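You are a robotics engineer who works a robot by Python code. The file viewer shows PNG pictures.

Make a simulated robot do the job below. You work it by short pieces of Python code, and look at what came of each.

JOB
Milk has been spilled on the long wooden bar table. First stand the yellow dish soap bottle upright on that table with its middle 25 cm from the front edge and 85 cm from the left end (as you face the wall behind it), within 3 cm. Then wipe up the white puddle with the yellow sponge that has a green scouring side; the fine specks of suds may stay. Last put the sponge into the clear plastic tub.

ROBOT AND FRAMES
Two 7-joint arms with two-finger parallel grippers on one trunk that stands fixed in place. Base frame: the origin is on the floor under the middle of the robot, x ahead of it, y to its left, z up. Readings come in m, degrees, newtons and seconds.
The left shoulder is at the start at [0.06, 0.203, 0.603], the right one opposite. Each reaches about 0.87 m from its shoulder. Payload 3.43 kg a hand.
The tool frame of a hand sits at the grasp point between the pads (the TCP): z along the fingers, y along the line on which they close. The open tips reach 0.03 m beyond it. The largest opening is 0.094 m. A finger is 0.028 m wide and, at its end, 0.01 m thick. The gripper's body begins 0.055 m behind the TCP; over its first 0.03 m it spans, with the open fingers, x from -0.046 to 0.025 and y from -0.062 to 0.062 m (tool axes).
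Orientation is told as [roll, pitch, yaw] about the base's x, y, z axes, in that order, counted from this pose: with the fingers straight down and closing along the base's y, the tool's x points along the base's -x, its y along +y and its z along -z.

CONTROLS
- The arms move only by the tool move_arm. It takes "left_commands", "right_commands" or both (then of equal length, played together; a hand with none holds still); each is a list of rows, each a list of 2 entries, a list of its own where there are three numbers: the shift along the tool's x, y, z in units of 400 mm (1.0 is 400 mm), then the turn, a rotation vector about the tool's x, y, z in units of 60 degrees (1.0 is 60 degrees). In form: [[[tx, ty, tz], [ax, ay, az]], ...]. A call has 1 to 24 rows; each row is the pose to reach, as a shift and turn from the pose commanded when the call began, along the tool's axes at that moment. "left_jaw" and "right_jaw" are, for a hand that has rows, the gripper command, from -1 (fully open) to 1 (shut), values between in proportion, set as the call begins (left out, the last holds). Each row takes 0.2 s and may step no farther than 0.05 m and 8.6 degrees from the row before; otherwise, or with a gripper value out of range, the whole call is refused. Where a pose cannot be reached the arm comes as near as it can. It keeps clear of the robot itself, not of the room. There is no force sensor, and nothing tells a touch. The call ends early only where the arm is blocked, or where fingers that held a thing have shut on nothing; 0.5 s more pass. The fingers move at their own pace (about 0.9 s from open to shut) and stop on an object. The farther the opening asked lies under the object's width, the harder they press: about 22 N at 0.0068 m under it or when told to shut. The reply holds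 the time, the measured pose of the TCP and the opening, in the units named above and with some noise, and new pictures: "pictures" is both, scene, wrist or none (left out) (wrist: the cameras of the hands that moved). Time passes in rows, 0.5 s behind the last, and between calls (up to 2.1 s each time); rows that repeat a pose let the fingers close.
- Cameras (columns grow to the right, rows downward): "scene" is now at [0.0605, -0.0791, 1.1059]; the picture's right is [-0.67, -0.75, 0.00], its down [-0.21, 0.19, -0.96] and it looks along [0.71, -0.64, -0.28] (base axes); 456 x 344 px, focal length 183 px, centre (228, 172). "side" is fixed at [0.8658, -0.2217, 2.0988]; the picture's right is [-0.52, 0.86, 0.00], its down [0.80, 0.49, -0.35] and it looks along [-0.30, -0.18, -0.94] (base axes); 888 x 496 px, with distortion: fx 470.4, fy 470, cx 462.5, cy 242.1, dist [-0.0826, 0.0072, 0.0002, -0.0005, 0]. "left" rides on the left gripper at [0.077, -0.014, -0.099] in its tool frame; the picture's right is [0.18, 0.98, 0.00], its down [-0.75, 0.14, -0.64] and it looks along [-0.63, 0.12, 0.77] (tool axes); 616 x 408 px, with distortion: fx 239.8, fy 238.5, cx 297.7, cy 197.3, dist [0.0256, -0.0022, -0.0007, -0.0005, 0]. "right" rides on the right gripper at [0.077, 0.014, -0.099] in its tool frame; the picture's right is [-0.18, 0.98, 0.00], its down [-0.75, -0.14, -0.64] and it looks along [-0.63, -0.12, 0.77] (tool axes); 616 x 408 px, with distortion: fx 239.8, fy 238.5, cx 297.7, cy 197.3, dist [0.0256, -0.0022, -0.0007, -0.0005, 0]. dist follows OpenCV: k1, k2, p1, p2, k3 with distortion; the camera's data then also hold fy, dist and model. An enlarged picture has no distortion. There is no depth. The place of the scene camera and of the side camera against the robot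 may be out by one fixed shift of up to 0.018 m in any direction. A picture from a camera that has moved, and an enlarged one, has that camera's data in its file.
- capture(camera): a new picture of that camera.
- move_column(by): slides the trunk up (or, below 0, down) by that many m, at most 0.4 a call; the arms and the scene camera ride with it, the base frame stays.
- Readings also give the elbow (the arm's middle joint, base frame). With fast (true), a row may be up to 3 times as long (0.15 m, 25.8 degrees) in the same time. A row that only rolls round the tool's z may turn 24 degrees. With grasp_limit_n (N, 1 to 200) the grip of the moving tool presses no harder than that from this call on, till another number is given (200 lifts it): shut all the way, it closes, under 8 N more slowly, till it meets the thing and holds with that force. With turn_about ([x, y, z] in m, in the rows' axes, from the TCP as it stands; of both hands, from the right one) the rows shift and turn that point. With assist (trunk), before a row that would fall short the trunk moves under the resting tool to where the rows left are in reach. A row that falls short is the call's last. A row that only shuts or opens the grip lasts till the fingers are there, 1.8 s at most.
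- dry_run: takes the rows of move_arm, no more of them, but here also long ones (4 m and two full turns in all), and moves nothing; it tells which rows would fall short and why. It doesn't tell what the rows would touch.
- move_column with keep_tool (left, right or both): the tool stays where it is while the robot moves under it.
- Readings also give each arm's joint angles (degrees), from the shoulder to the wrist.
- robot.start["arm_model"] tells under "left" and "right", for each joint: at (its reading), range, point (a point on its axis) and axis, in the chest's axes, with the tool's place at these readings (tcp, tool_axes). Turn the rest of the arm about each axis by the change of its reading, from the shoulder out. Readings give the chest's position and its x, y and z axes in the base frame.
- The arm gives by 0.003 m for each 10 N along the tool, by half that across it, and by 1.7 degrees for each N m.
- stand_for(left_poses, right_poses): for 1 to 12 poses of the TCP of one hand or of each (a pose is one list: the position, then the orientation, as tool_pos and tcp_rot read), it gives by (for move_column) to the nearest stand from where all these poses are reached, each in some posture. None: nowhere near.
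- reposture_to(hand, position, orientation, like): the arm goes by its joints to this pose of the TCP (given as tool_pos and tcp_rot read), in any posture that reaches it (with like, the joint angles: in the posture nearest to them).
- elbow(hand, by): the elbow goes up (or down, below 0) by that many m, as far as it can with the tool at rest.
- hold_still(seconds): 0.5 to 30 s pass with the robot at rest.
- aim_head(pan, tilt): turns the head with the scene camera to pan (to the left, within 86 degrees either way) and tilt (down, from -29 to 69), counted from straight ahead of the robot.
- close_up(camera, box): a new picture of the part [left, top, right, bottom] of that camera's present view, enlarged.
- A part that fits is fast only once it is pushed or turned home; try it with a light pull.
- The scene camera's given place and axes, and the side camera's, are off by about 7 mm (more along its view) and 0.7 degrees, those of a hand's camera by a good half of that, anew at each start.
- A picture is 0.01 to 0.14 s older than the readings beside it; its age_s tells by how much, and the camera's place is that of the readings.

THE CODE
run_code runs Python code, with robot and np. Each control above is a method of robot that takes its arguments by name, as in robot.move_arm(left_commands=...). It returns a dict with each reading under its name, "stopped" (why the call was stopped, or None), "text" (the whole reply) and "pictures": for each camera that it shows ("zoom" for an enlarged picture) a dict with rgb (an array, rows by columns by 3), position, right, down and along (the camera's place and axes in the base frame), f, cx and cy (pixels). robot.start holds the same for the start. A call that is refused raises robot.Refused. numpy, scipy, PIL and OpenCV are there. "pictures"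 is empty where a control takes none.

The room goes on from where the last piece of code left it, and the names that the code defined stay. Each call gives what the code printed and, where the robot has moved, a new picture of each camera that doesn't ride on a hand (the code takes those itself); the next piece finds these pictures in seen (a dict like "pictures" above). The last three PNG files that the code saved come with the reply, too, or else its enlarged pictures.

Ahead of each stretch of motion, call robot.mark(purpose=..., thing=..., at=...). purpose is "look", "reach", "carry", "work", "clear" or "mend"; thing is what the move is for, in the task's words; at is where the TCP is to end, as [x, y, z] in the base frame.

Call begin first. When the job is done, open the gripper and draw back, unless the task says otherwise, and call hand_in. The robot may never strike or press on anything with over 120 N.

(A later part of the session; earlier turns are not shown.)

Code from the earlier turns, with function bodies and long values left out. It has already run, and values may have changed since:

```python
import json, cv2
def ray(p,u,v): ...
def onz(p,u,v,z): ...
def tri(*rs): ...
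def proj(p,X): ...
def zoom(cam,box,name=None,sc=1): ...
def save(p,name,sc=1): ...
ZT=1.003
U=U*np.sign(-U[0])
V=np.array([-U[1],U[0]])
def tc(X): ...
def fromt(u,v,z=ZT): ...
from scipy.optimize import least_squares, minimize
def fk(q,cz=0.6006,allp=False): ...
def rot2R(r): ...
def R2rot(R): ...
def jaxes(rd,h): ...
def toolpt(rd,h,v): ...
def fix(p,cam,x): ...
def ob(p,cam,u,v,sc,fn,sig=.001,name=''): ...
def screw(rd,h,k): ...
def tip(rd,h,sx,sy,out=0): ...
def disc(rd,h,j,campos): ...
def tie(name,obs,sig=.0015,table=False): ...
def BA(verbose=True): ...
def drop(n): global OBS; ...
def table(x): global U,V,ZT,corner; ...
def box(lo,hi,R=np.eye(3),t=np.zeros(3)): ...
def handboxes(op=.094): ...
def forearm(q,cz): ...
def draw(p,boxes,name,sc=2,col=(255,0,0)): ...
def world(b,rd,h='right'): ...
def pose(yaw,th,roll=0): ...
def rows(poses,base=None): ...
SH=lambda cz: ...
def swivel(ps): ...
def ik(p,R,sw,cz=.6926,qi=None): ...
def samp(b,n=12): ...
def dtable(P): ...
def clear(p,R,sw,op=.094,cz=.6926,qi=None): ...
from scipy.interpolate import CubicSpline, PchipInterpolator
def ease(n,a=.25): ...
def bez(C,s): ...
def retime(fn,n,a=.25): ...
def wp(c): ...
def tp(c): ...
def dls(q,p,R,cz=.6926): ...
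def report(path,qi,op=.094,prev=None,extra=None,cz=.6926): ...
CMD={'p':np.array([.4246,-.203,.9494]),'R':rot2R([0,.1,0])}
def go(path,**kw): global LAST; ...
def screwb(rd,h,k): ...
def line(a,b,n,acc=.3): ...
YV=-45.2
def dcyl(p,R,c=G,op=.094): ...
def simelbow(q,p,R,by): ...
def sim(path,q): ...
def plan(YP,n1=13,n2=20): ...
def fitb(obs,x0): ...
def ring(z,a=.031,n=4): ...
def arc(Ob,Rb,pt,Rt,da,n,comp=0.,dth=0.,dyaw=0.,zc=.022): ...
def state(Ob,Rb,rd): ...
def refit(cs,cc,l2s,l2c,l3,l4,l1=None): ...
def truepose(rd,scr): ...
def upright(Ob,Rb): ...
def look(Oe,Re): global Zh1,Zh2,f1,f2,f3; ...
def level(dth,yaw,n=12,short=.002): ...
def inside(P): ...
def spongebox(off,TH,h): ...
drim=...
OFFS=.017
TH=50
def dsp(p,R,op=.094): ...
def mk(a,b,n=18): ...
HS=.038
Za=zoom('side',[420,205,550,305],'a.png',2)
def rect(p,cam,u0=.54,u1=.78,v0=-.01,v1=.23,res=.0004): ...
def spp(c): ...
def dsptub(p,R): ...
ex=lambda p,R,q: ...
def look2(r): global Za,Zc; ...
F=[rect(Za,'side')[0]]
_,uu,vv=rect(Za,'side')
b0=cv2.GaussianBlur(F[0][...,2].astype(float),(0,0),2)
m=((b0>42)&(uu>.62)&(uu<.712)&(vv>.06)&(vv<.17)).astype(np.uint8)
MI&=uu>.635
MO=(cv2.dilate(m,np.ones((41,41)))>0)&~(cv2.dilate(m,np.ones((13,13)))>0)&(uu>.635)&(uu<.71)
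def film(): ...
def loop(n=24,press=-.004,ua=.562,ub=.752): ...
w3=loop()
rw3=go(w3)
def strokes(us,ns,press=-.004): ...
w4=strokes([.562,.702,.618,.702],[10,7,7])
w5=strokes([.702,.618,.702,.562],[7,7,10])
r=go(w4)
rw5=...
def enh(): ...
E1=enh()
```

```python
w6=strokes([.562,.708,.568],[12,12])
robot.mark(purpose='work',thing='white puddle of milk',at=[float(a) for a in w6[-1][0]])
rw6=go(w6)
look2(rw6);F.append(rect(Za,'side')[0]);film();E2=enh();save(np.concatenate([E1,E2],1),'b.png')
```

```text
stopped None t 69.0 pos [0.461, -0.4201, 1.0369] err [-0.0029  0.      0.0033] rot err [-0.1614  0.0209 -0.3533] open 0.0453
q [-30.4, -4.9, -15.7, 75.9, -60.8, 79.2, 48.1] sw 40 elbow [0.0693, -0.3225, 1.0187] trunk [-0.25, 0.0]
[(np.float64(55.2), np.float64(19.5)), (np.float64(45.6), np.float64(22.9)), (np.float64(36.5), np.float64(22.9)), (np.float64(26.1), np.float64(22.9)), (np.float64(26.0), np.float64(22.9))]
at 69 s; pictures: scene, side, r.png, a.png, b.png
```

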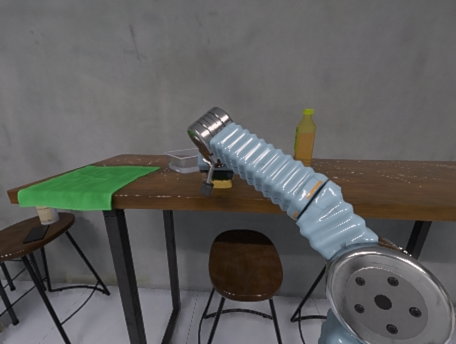

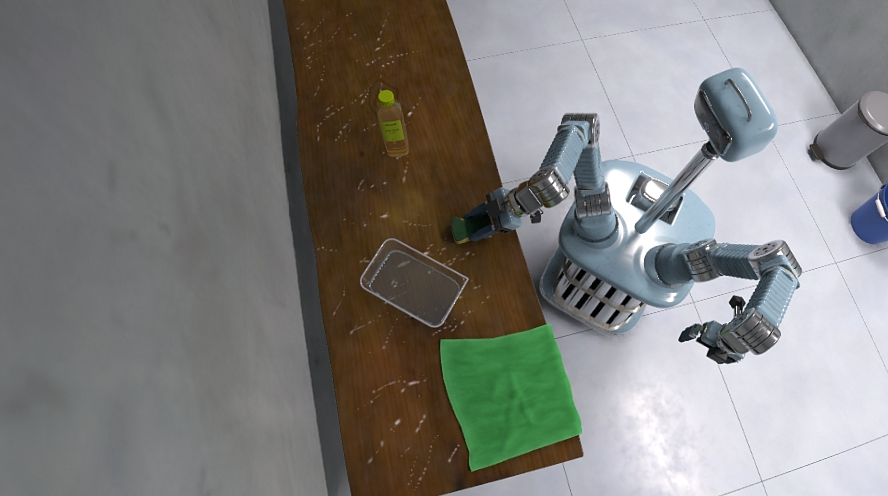

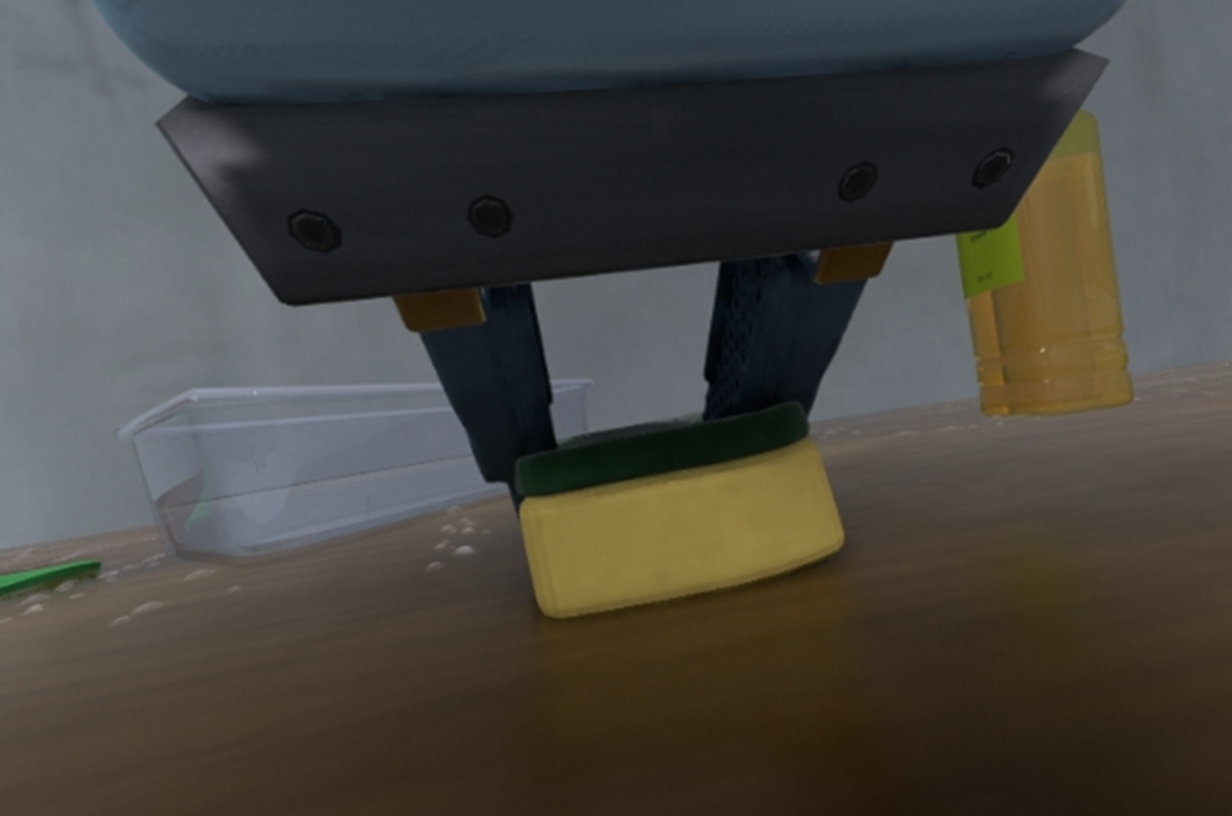

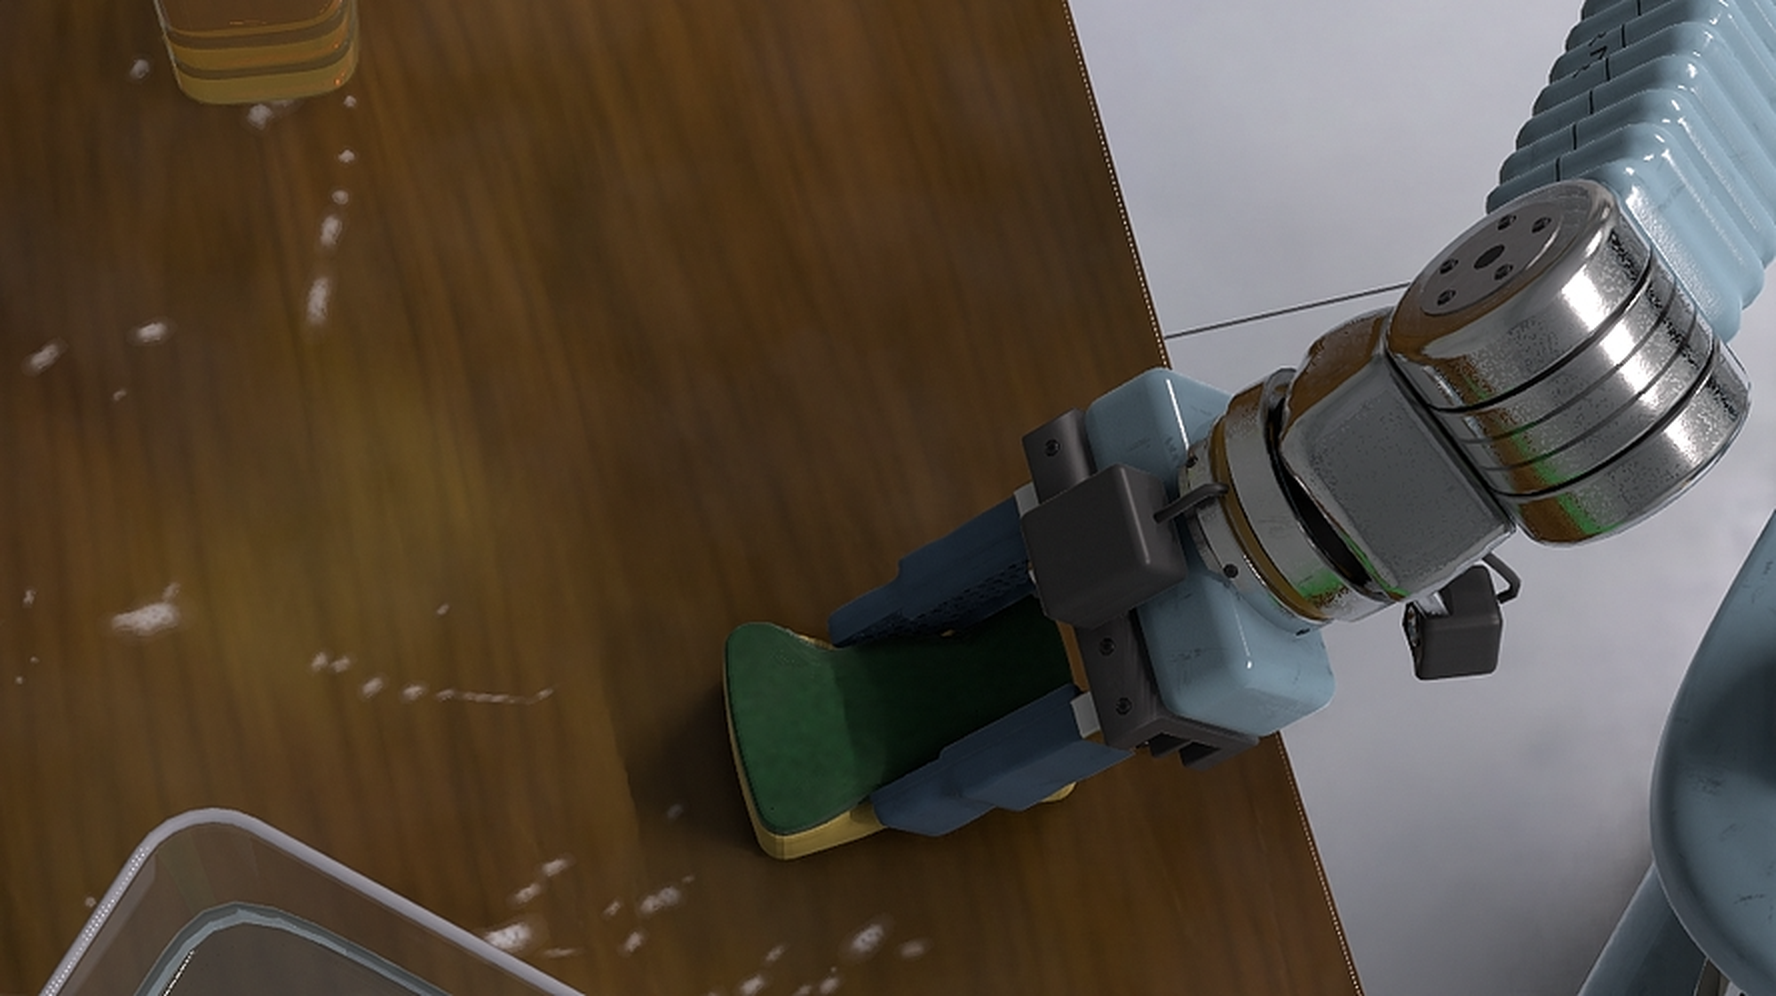

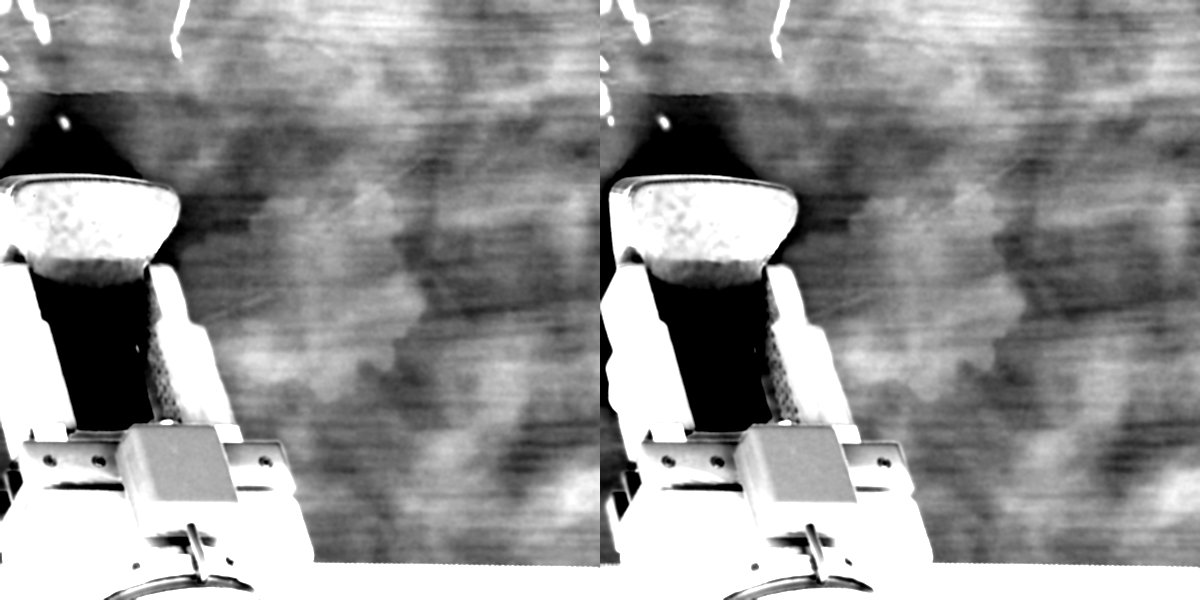

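```python
qn=np.array(rw6['right_joint angles'])
R_=pose(YV+90,TH);p_=fromt(.471+OFFS+.001,.096,ZT+HS)
SB=(np.array([fromt(.471+a,.096+c,ZT+z) for a,c,z in box([-.049,-.032,-.002],[.049,.032,.033])])-p_)@R_
def con(x):
    p,R=tp(x*[.01,.01,.01,1,1]);P=SB@R.T+p
    return 100*np.r_[.654-np.linalg.norm(p-.205*R[:,2]-SH(.6926)),drim(p,R,.08)[1]-.008,inside(P)-[.018,.03,.018,.03],P[:,2].min()-1.006,(handboxes()['cam']@R.T+p)[:,2].min()-1.012]
so=minimize(lambda x:100*(SB.mean(0)@pose(*x[3:]).T)[2]+x[2],[65,-42,109,-5,70],constraints={'type':'ineq','fun':con},method='SLSQP')
xt=so.x*[.01,.01,.01,1,1];Pt,Rtub=tp(xt);P=SB@Rtub.T+Pt;print(xt,con(so.x),P.mean(0),P[:,2].min())
Pt=Pt+[.0015,0,-.0005];Wt=Pt-.205*Rtub[:,2];W0=CMD['p']-.205*CMD['R'][:,2];print(tc(W0),W0,tc(Wt),Wt)
K=np.array([np.r_[W0,YV,TH],np.r_[W0+np.r_[-.002*U+.002*V,.018],YV+2,57],np.r_[W0*.75+Wt*.25+[0,0,.028],YV+15,72],np.r_[W0*.3+Wt*.7+[0,0,.02],xt[3]-10,80],np.r_[Wt+[-.012,.002,.006],xt[3],78],np.r_[Wt,xt[3],xt[4]]])
spl=CubicSpline([0,.13,.38,.62,.8,1],K,bc_type='natural')
pe=retime(lambda s:wp(spl(s)),20,.25)
q=report(pe,qn,op=.046,extra=lambda p,R,q:'rim %.3f sp-tub %.3f low %.3f'%(drim(p,R,.046)[1],dsptub(p,R),(SB@R.T+p)[:,2].min()))
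print(sim(pe,simelbow(qn,CMD['p'],CMD['R'],-.003))[1],robot.dry_run(right_commands=rows(pe))['text'])
```

```text
[ 0.6463 -0.4714  1.0806  1.8623 72.8694] [ 0.      0.5125 -0.      4.5946  0.      4.3997  2.5729 -0.    ] [ 0.6716 -0.4706  1.0669] 1.03172859367853
[ 0.5681 -0.059 ] [ 0.3533 -0.3087  1.1654] [0.617  0.1305] [ 0.452  -0.4777  1.1405]
[ 0.465 -0.421  1.037] [-30.  -5. -16.  76. -61.  78.  48.] e0.000 sw40 f1 0.008 fa 0.141 d 0.567 step 0.004 0.6 rim 0.093 sp-tub 0.071 low 0.997
[ 0.469 -0.422  1.045] [-30.  -4. -16.  74. -61.  78.  47.] e0.000 sw40 f1 0.016 fa 0.144 d 0.570 step 0.009 1.4 rim 0.087 sp-tub 0.064 low 1.004
[ 0.474 -0.423  1.058] [-30.  -3. -16.  73. -62.  76.  46.] e0.000 sw40 f1 0.029 fa 0.147 d 0.576 step 0.014 2.3 rim 0.079 sp-tub 0.056 low 1.016
[ 0.482 -0.427  1.073] [-30.  -2. -16.  70. -63.  74.  44.] e0.000 sw40 f1 0.046 fa 0.149 d 0.582 step 0.018 3.3 rim 0.070 sp-tub 0.046 low 1.030
[ 0.494 -0.432  1.089] [-30.  -1. -17.  68. -63.  70.  42.] e0.000 sw39 cam 0.054 fa 0.149 d 0.588 step 0.020 4.1 rim 0.062 sp-tub 0.031 low 1.044
[ 0.508 -0.438  1.101] [-29.  -1. -18.  66. -62.  65.  40.] e0.000 sw38 cam 0.055 fa 0.145 d 0.593 step 0.019 4.3 rim 0.054 sp-tub 0.020 low 1.055
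[ 0.522 -0.443  1.112] [-28.   0. -19.  65. -60.  59.  36.] e0.000 sw37 cam 0.056 fa 0.141 d 0.598 step 0.018 4.3 rim 0.045 sp-tub 0.026 low 1.064
[ 0.537 -0.447  1.12 ] [-26.   2. -20.  63. -56.  54.  32.] e0.000 sw36 cam 0.057 fa 0.136 d 0.602 step 0.018 4.3 rim 0.039 sp-tub 0.029 low 1.071
[ 0.553 -0.45   1.126] [-24.   3. -21.  61. -50.  48.  27.] e0.000 sw34 cam 0.058 fa 0.130 d 0.607 step 0.017 4.3 rim 0.039 sp-tub 0.029 low 1.077
[ 0.568 -0.452  1.131] [-22.   5. -22.  58. -42.  43.  20.] e0.000 sw32 cam 0.058 fa 0.125 d 0.613 step 0.016 4.3 rim 0.044 sp-tub 0.027 low 1.082
[ 0.583 -0.452  1.134] [-18.   7. -22.  56. -32.  40.  12.] e0.000 sw29 cam 0.057 fa 0.117 d 0.618 step 0.015 4.3 rim 0.048 sp-tub 0.024 low 1.085
[ 0.597 -0.453  1.136] [-13.   9. -20.  53. -21.  37.   2.] e0.000 sw28 cam 0.055 fa 0.103 d 0.625 step 0.014 4.3 rim 0.051 sp-tub 0.020 low 1.086
[ 0.61  -0.454  1.136] [ -7.  11. -17.  49. -10.  37.  -8.] e0.000 sw26 cam 0.052 fa 0.089 d 0.631 step 0.013 4.3 rim 0.054 sp-tub 0.020 low 1.086
[ 0.622 -0.455  1.133] [ -1.  13. -13.  46.   1.  38. -18.] e0.000 sw26 cam 0.047 fa 0.074 d 0.637 step 0.012 4.3 rim 0.054 sp-tub 0.018 low 1.082
[ 0.631 -0.459  1.125] [  5.  16.  -9.  42.  10.  41. -27.] e0.000 sw25 cam 0.040 fa 0.058 d 0.643 step 0.012 4.3 rim 0.049 sp-tub 0.022 low 1.075
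[ 0.637 -0.465  1.113] [ 10.  18.  -6.  38.  17.  45. -33.] e0.000 sw25 cam 0.030 fa 0.041 d 0.648 step 0.015 4.1 rim 0.039 sp-tub 0.022 low 1.063
[ 0.642 -0.471  1.099] [ 13.  21.  -4.  35.  20.  49. -36.] e0.000 sw25 cam 0.020 fa 0.027 d 0.652 step 0.016 3.2 rim 0.027 sp-tub 0.020 low 1.049
[ 0.645 -0.472  1.088] [ 13.  22.  -5.  33.  20.  52. -35.] e0.000 sw24 cam 0.014 fa 0.021 d 0.654 step 0.012 2.3 rim 0.018 sp-tub 0.018 low 1.038
[ 0.647 -0.472  1.082] [ 13.  22.  -6.  33.  18.  53. -34.] e0.000 sw23 cam 0.013 fa 0.020 d 0.654 step 0.006 1.5 rim 0.014 sp-tub 0.018 low 1.033
[ 0.648 -0.471  1.08 ] [ 12.  23.  -6.  33.  18.  53. -33.] e0.000 sw23 cam 0.012 fa 0.019 d 0.655 step 0.002 0.6 rim 0.013 sp-tub 0.017 low 1.031
[  7.  23. -18.  33.  26.  54. -36.] sw15 fa0.022 e0.000 every row is in reach
at 69 s; pictures: scene, side
```

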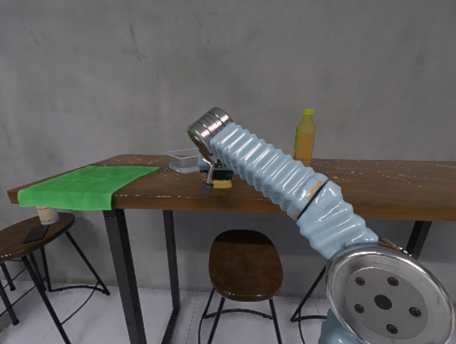

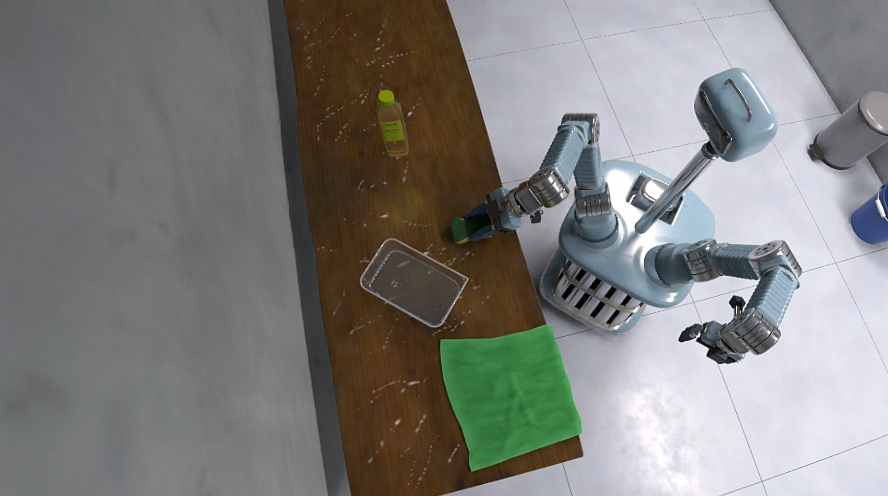

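```python
for x in([64.65,-42.8,106.7,1.8,64],[64.65,-42.6,106.7,0,64],[64.6,-42.5,106.6,0,63],[64.6,-42.6,106.8,-3,63.5]):
    x=np.array(x);p,R=tp(x*[.01,.01,.01,1,1]);print(x,con(x),drim(p,R,.08),drim(p,R,.074))
xt=np.array([.6465,-.426,1.067,0,64]);Pt,Rtub=tp(xt)
Pt=Pt+[.0015,0,0];Wt=Pt-.205*Rtub[:,2]
K=np.array([np.r_[W0,YV,TH],np.r_[W0+np.r_[-.002*U+.002*V,.018],YV+2,57],np.r_[W0*.75+Wt*.25+[0,0,.025],YV+15,72],np.r_[W0*.3+Wt*.7+[0,0,.013],xt[3]-10,80],np.r_[Wt+[-.016,.002,.003],xt[3],78],np.r_[Wt,xt[3],xt[4]]])
spl=CubicSpline([0,.12,.35,.57,.75,1],K,bc_type='natural')
pe=retime(lambda s:wp(spl(s)),20,.25)
q=report(pe,qn,op=.046,extra=lambda p,R,q:'rim %.3f sp-tub %.3f low %.3f'%(drim(p,R,.046)[1],dsptub(p,R),(SB@R.T+p)[:,2].min()))
print(sim(pe,simelbow(qn,CMD['p'],CMD['R'],-.003))[1],robot.dry_run(right_commands=rows(pe))['text'])
```

```text
[ 64.65 -42.8  106.7    1.8   64.  ] [-0.1203 -0.1273 -0.0702  0.257   0.0787  8.7271  1.4685  0.8893] ('f1', 0.006726625906693543) ('f2', 0.0071377342247577556)
[ 64.65 -42.6  106.7    0.    64.  ] [ 0.1555 -0.2826 -0.1628 -0.0316 -0.0241  8.6971  1.4685  0.8893] ('f1', 0.005174278579947275) ('f2', 0.006500805211346441)
[ 64.6 -42.5 106.6   0.   63. ] [-0.0343 -0.3952 -0.2307 -0.134   0.0627  8.8027  1.4049  1.0513] ('f1', 0.004048274344898385) ('f2', 0.006111701022723575)
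[ 64.6 -42.6 106.8  -3.   63.5] [ 0.258  -0.192  -0.3818 -0.1748 -0.0968  8.3282  1.5865  1.1201] ('f1', 0.00607989611181231) ('f2', 0.006445705580607442)
[ 0.465 -0.421  1.037] [-30.  -5. -16.  76. -61.  78.  48.] e0.000 sw40 f1 0.008 fa 0.142 d 0.567 step 0.004 0.7 rim 0.092 sp-tub 0.071 low 0.997
[ 0.469 -0.422  1.046] [-30.  -4. -16.  74. -61.  77.  47.] e0.000 sw40 f1 0.017 fa 0.144 d 0.571 step 0.010 1.6 rim 0.086 sp-tub 0.064 low 1.005
[ 0.475 -0.424  1.06 ] [-30.  -3. -16.  72. -62.  76.  46.] e0.000 sw40 f1 0.032 fa 0.148 d 0.577 step 0.015 2.6 rim 0.077 sp-tub 0.055 low 1.018
[ 0.485 -0.427  1.077] [-30.  -2. -16.  70. -63.  73.  44.] e0.000 sw40 f1 0.049 fa 0.150 d 0.584 step 0.019 3.6 rim 0.068 sp-tub 0.043 low 1.033
[ 0.498 -0.431  1.093] [-30.  -1. -17.  68. -63.  69.  42.] e0.000 sw39 cam 0.056 fa 0.149 d 0.590 step 0.021 4.5 rim 0.059 sp-tub 0.026 low 1.047
[ 0.514 -0.434  1.106] [-29.  -0. -18.  66. -62.  63.  39.] e0.000 sw38 cam 0.056 fa 0.146 d 0.595 step 0.021 4.8 rim 0.050 sp-tub 0.021 low 1.059
[ 0.531 -0.436  1.117] [-28.   1. -19.  64. -59.  57.  36.] e0.000 sw36 cam 0.058 fa 0.141 d 0.599 step 0.020 4.8 rim 0.040 sp-tub 0.028 low 1.069
[ 0.55  -0.436  1.125] [-26.   3. -20.  62. -55.  51.  31.] e0.000 sw34 cam 0.059 fa 0.135 d 0.605 step 0.020 4.8 rim 0.038 sp-tub 0.029 low 1.076
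[ 0.569 -0.435  1.131] [-24.   5. -21.  59. -48.  46.  25.] e0.000 sw32 cam 0.059 fa 0.129 d 0.610 step 0.020 4.8 rim 0.044 sp-tub 0.027 low 1.082
[ 0.588 -0.433  1.135] [-20.   7. -20.  56. -39.  41.  18.] e0.000 sw30 cam 0.058 fa 0.123 d 0.617 step 0.019 4.8 rim 0.048 sp-tub 0.021 low 1.085
[ 0.606 -0.43   1.137] [-16.   9. -19.  53. -28.  38.   8.] e0.000 sw28 cam 0.056 fa 0.109 d 0.623 step 0.018 4.8 rim 0.054 sp-tub 0.021 low 1.087
[ 0.622 -0.427  1.138] [-10.  12. -15.  50. -17.  36.  -2.] e0.000 sw27 cam 0.054 fa 0.094 d 0.630 step 0.017 4.8 rim 0.059 sp-tub 0.023 low 1.088
[ 0.635 -0.425  1.135] [ -4.  14. -11.  46.  -6.  37. -12.] e0.000 sw27 cam 0.050 fa 0.078 d 0.636 step 0.014 4.8 rim 0.056 sp-tub 0.030 low 1.085
[ 0.644 -0.424  1.128] [  2.  16.  -6.  43.   3.  40. -21.] e0.000 sw27 cam 0.043 fa 0.063 d 0.642 step 0.012 4.8 rim 0.048 sp-tub 0.030 low 1.078
[ 0.649 -0.424  1.113] [  5.  18.  -4.  40.   7.  45. -26.] e0.000 sw27 cam 0.034 fa 0.051 d 0.646 step 0.016 4.7 rim 0.036 sp-tub 0.029 low 1.063
[ 0.65  -0.425  1.095] [  6.  20.  -5.  37.   7.  50. -25.] e0.000 sw27 cam 0.028 fa 0.045 d 0.649 step 0.017 4.5 rim 0.024 sp-tub 0.022 low 1.047
[ 0.65  -0.426  1.083] [  5.  21.  -6.  36.   5.  54. -24.] e0.000 sw26 cam 0.025 fa 0.042 d 0.651 step 0.012 3.6 rim 0.017 sp-tub 0.013 low 1.035
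[ 0.649 -0.426  1.074] [  4.  22.  -7.  35.   4.  56. -23.] e0.000 sw25 cam 0.023 fa 0.041 d 0.652 step 0.009 2.6 rim 0.012 sp-tub 0.013 low 1.027
[ 0.648 -0.426  1.069] [  4.  22.  -7.  34.   3.  58. -22.] e0.000 sw25 cam 0.022 fa 0.040 d 0.653 step 0.005 1.7 rim 0.008 sp-tub 0.010 low 1.023
[ 0.648 -0.426  1.067] [  4.  22.  -7.  34.   3.  58. -21.] e0.000 sw24 cam 0.021 fa 0.040 d 0.653 step 0.002 0.7 rim 0.007 sp-tub 0.010 low 1.021
[ -2.  23. -20.  34.  11.  59. -24.] sw17 fa0.043 e0.000 every row is in reach
at 69 s; pictures: scene, side
```

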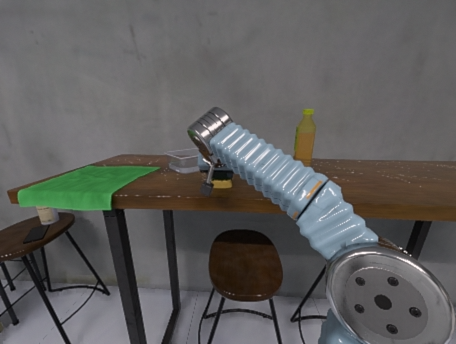

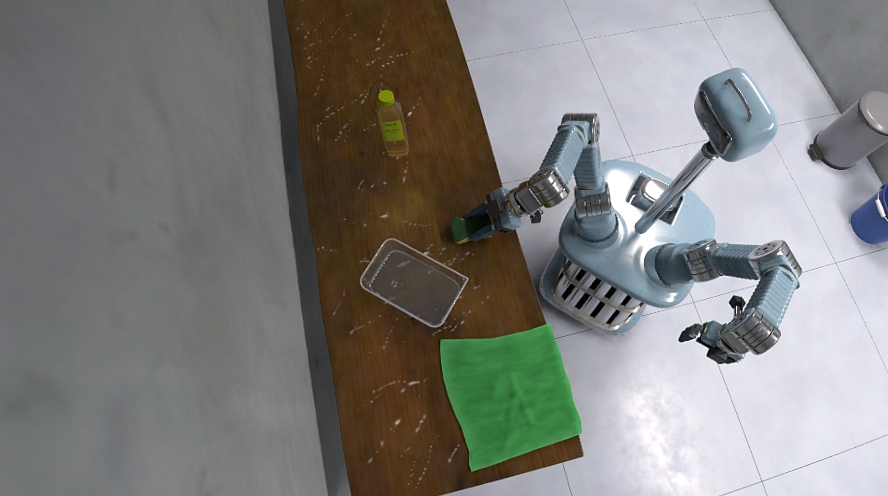

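```python
robot.mark(purpose='carry',thing='sponge into the clear plastic tub',at=[float(a) for a in Pt])
rt1=go(pe)
def look3():
    save(np.rot90(robot.capture(camera='right')['pictures']['right']['rgb'],2).copy(),'r.png',2)
    zoom('side',[350,220,550,340],'a.png',2);zoom('scene',[150,120,250,195],'b.png',2.5)
look3()
```

```text
stopped None t 73.5 pos [0.6455, -0.4253, 1.0677] err [-0.0025  0.0007  0.0007] rot err [-0.088   0.2    -0.1796] open 0.0449
q [4.0, 21.9, -6.5, 33.8, 1.6, 58.7, -21.0] sw 25 elbow [0.2214, -0.3208, 0.9744] trunk [-0.25, 0.0]
at 73 s; pictures: scene, side, r.png, a.png, b.png
```

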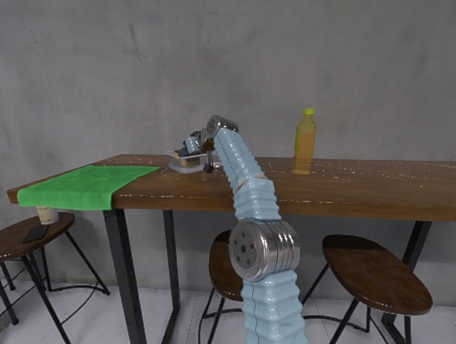

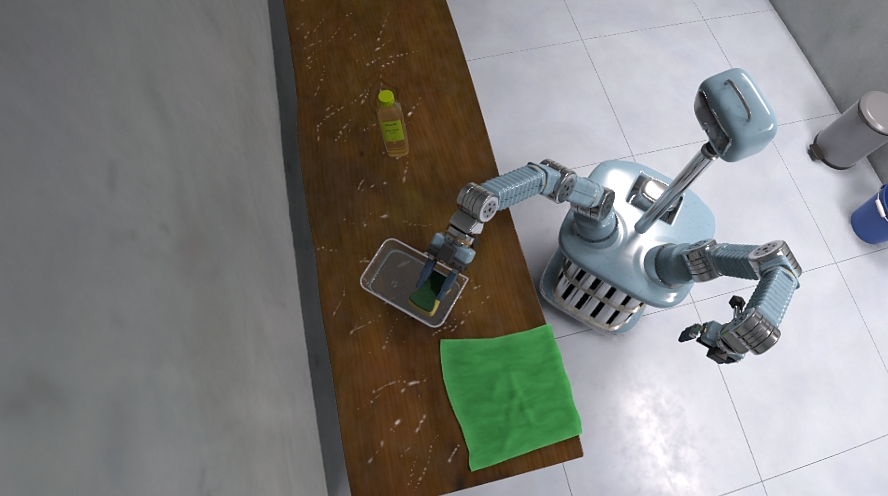

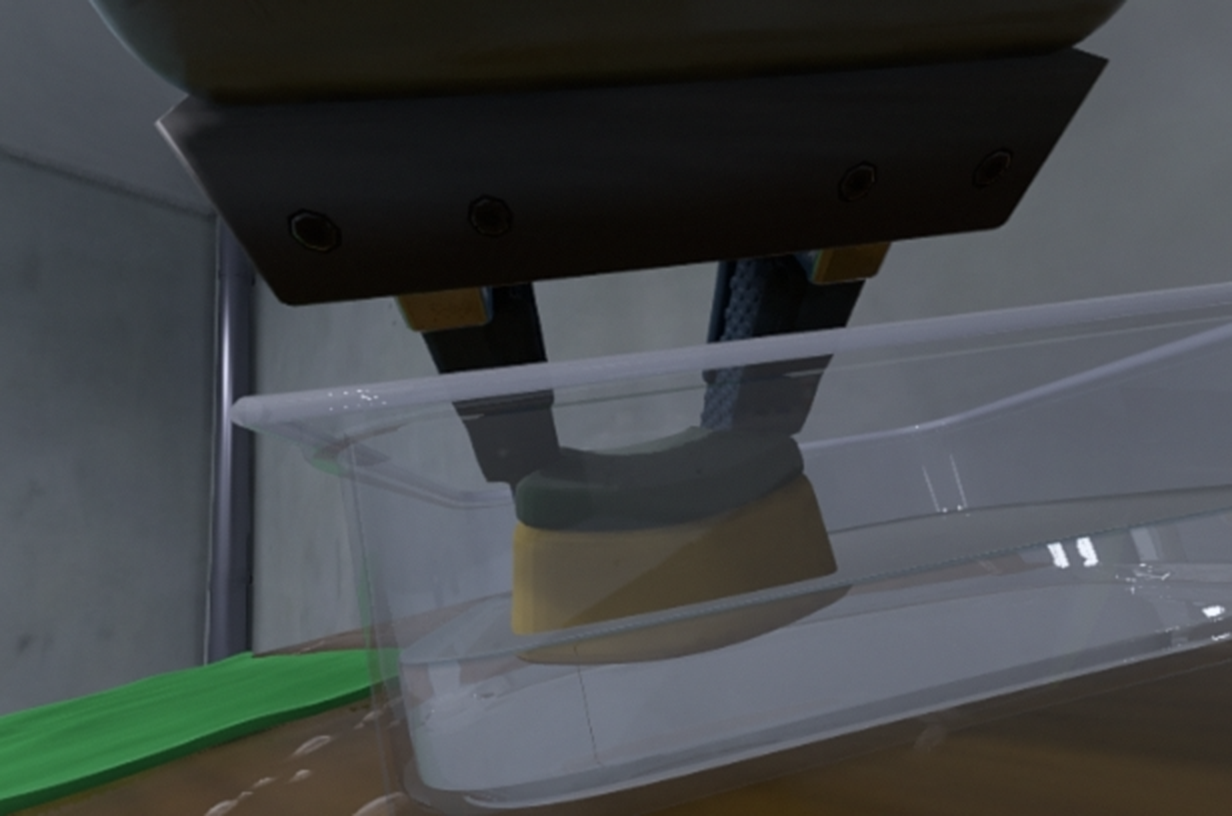

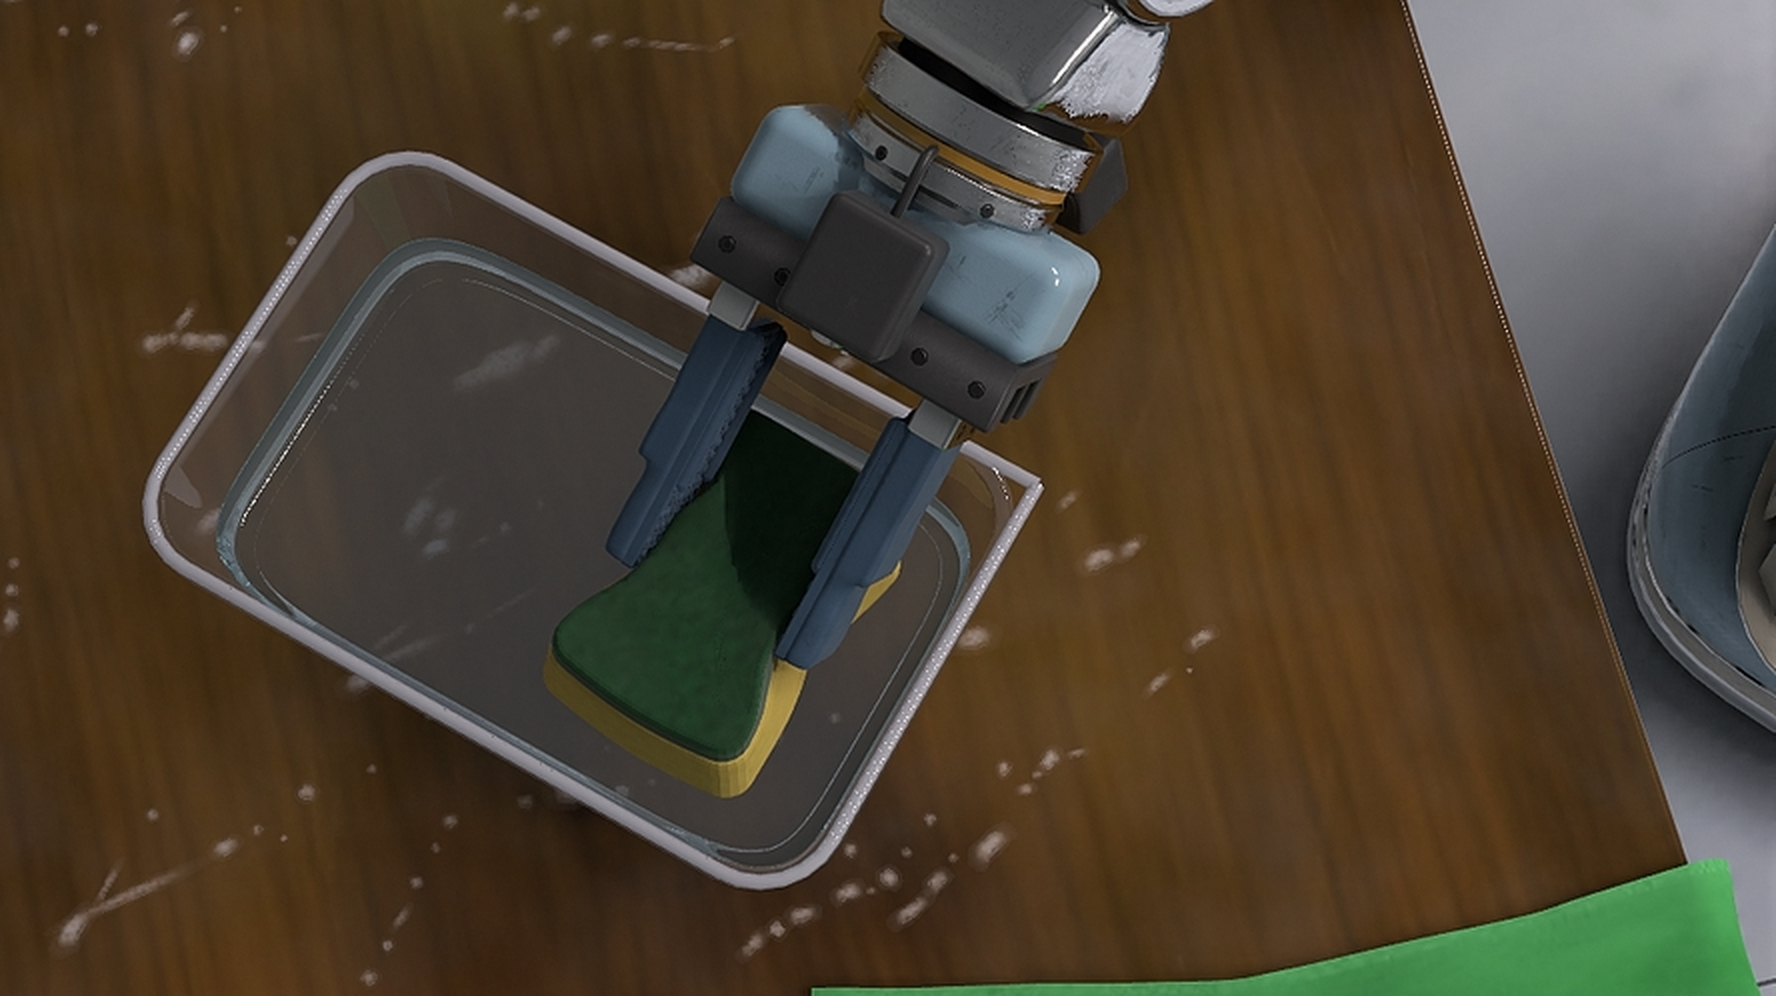

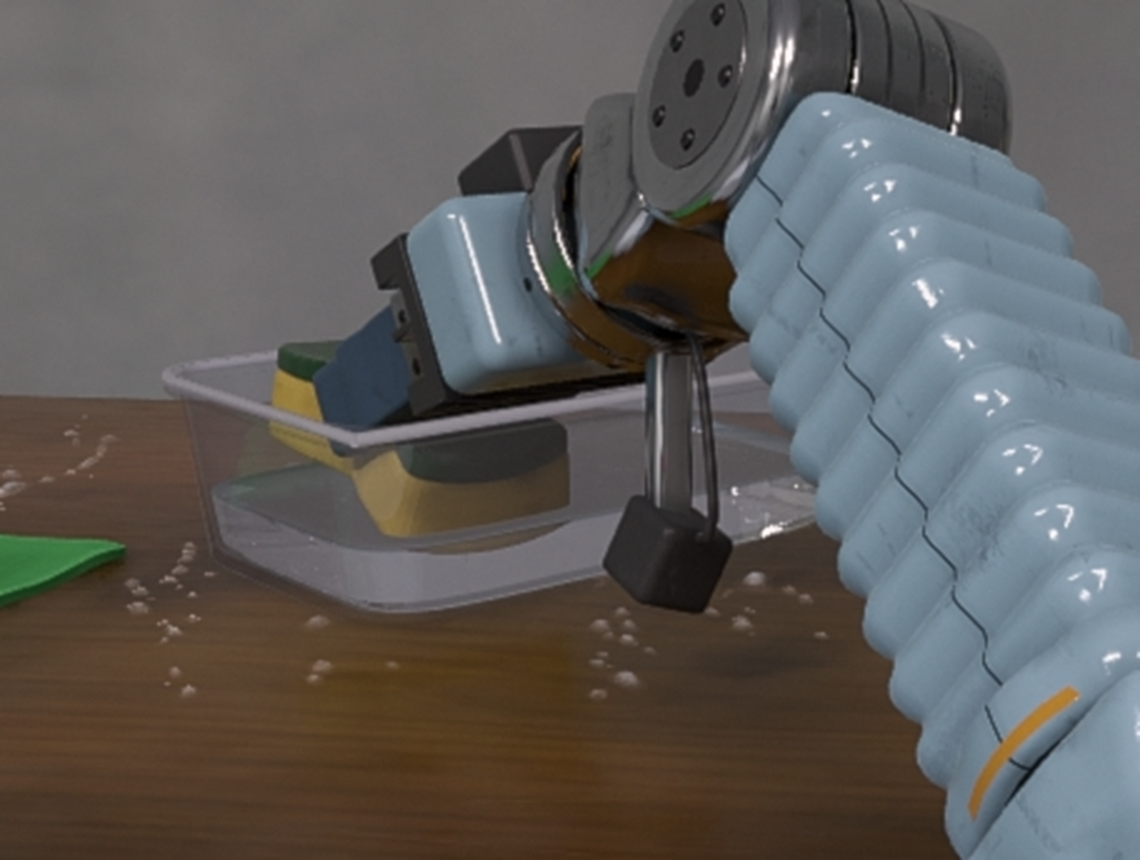

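```python
We=Wt+np.r_[-.13*V,.035]
C5=[np.r_[Wt,0,64],np.r_[Wt+[-.008,.002,.006],0,76],np.r_[Wt+np.r_[-.05*V,.03],-3,80],np.r_[We,-8,78]]
pf=retime(lambda s:wp(bez(C5,s)),9,.3)
report(pf,np.array(rt1['right_joint angles']),extra=lambda p,R,q:'rim %.3f'%drim(p,R)[1]);print(drim(Pt,Rtub,.094),robot.dry_run(right_commands=rows(pf))['text'])
robot.mark(purpose='clear',thing='sponge in the clear plastic tub',at=[float(a) for a in pf[-1][0]])
rt2=go([(CMD['p'],CMD['R'])],right_jaw=1-2*.08/.094)
look3()
```

```text
[ 0.649 -0.426  1.071] [  4.  22.  -6.  34.   2.  58. -21.] e0.000 sw25 cam 0.022 fa 0.040 d 0.653 step 0.004 1.0 rim 0.001
[ 0.65  -0.425  1.081] [  4.  22.  -6.  34.   3.  55. -22.] e0.000 sw26 cam 0.026 fa 0.043 d 0.653 step 0.010 2.6 rim 0.002
[ 0.648 -0.421  1.099] [  3.  20.  -6.  36.   3.  51. -21.] e0.000 sw27 cam 0.034 fa 0.051 d 0.650 step 0.019 4.0 rim 0.010
[ 0.64  -0.412  1.12 ] [  1.  17.  -6.  41.   0.  46. -19.] e0.000 sw28 cam 0.046 fa 0.068 d 0.644 step 0.024 3.9 rim 0.033
[ 0.625 -0.4    1.135] [ -4.  13.  -8.  47.  -5.  42. -14.] e0.000 sw29 cam 0.056 fa 0.088 d 0.635 step 0.025 2.7 rim 0.050
[ 0.607 -0.386  1.145] [ -9.   8. -10.  53. -13.  39.  -7.] e0.000 sw31 cam 0.063 fa 0.107 d 0.624 step 0.025 1.9 rim 0.063
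[ 0.588 -0.373  1.149] [-14.   5. -10.  58. -23.  39.   1.] e0.000 sw34 cam 0.067 fa 0.125 d 0.613 step 0.023 1.7 rim 0.063
[ 0.576 -0.365  1.149] [-17.   2. -10.  62. -30.  39.   7.] e0.000 sw36 cam 0.068 fa 0.135 d 0.605 step 0.015 1.1 rim 0.064
[ 0.571 -0.362  1.149] [-18.   1.  -9.  63. -32.  40.   9.] e0.000 sw37 cam 0.069 fa 0.139 d 0.602 step 0.006 0.4 rim 0.064
('f1', -0.001573712949955175) every row is in reach
stopped None t 74.2 pos [0.6481, -0.4266, 1.0681] err [ 0.0001 -0.0006  0.0011] rot err [ 0.0005  0.3    -0.2   ] open 0.0794
q [4.1, 22.4, -6.5, 32.7, 1.7, 59.4, -20.9] sw 25 elbow [0.226, -0.321, 0.9741] trunk [-0.25, 0.0]
at 75 s; pictures: scene, side, r.png, a.png, b.png
```

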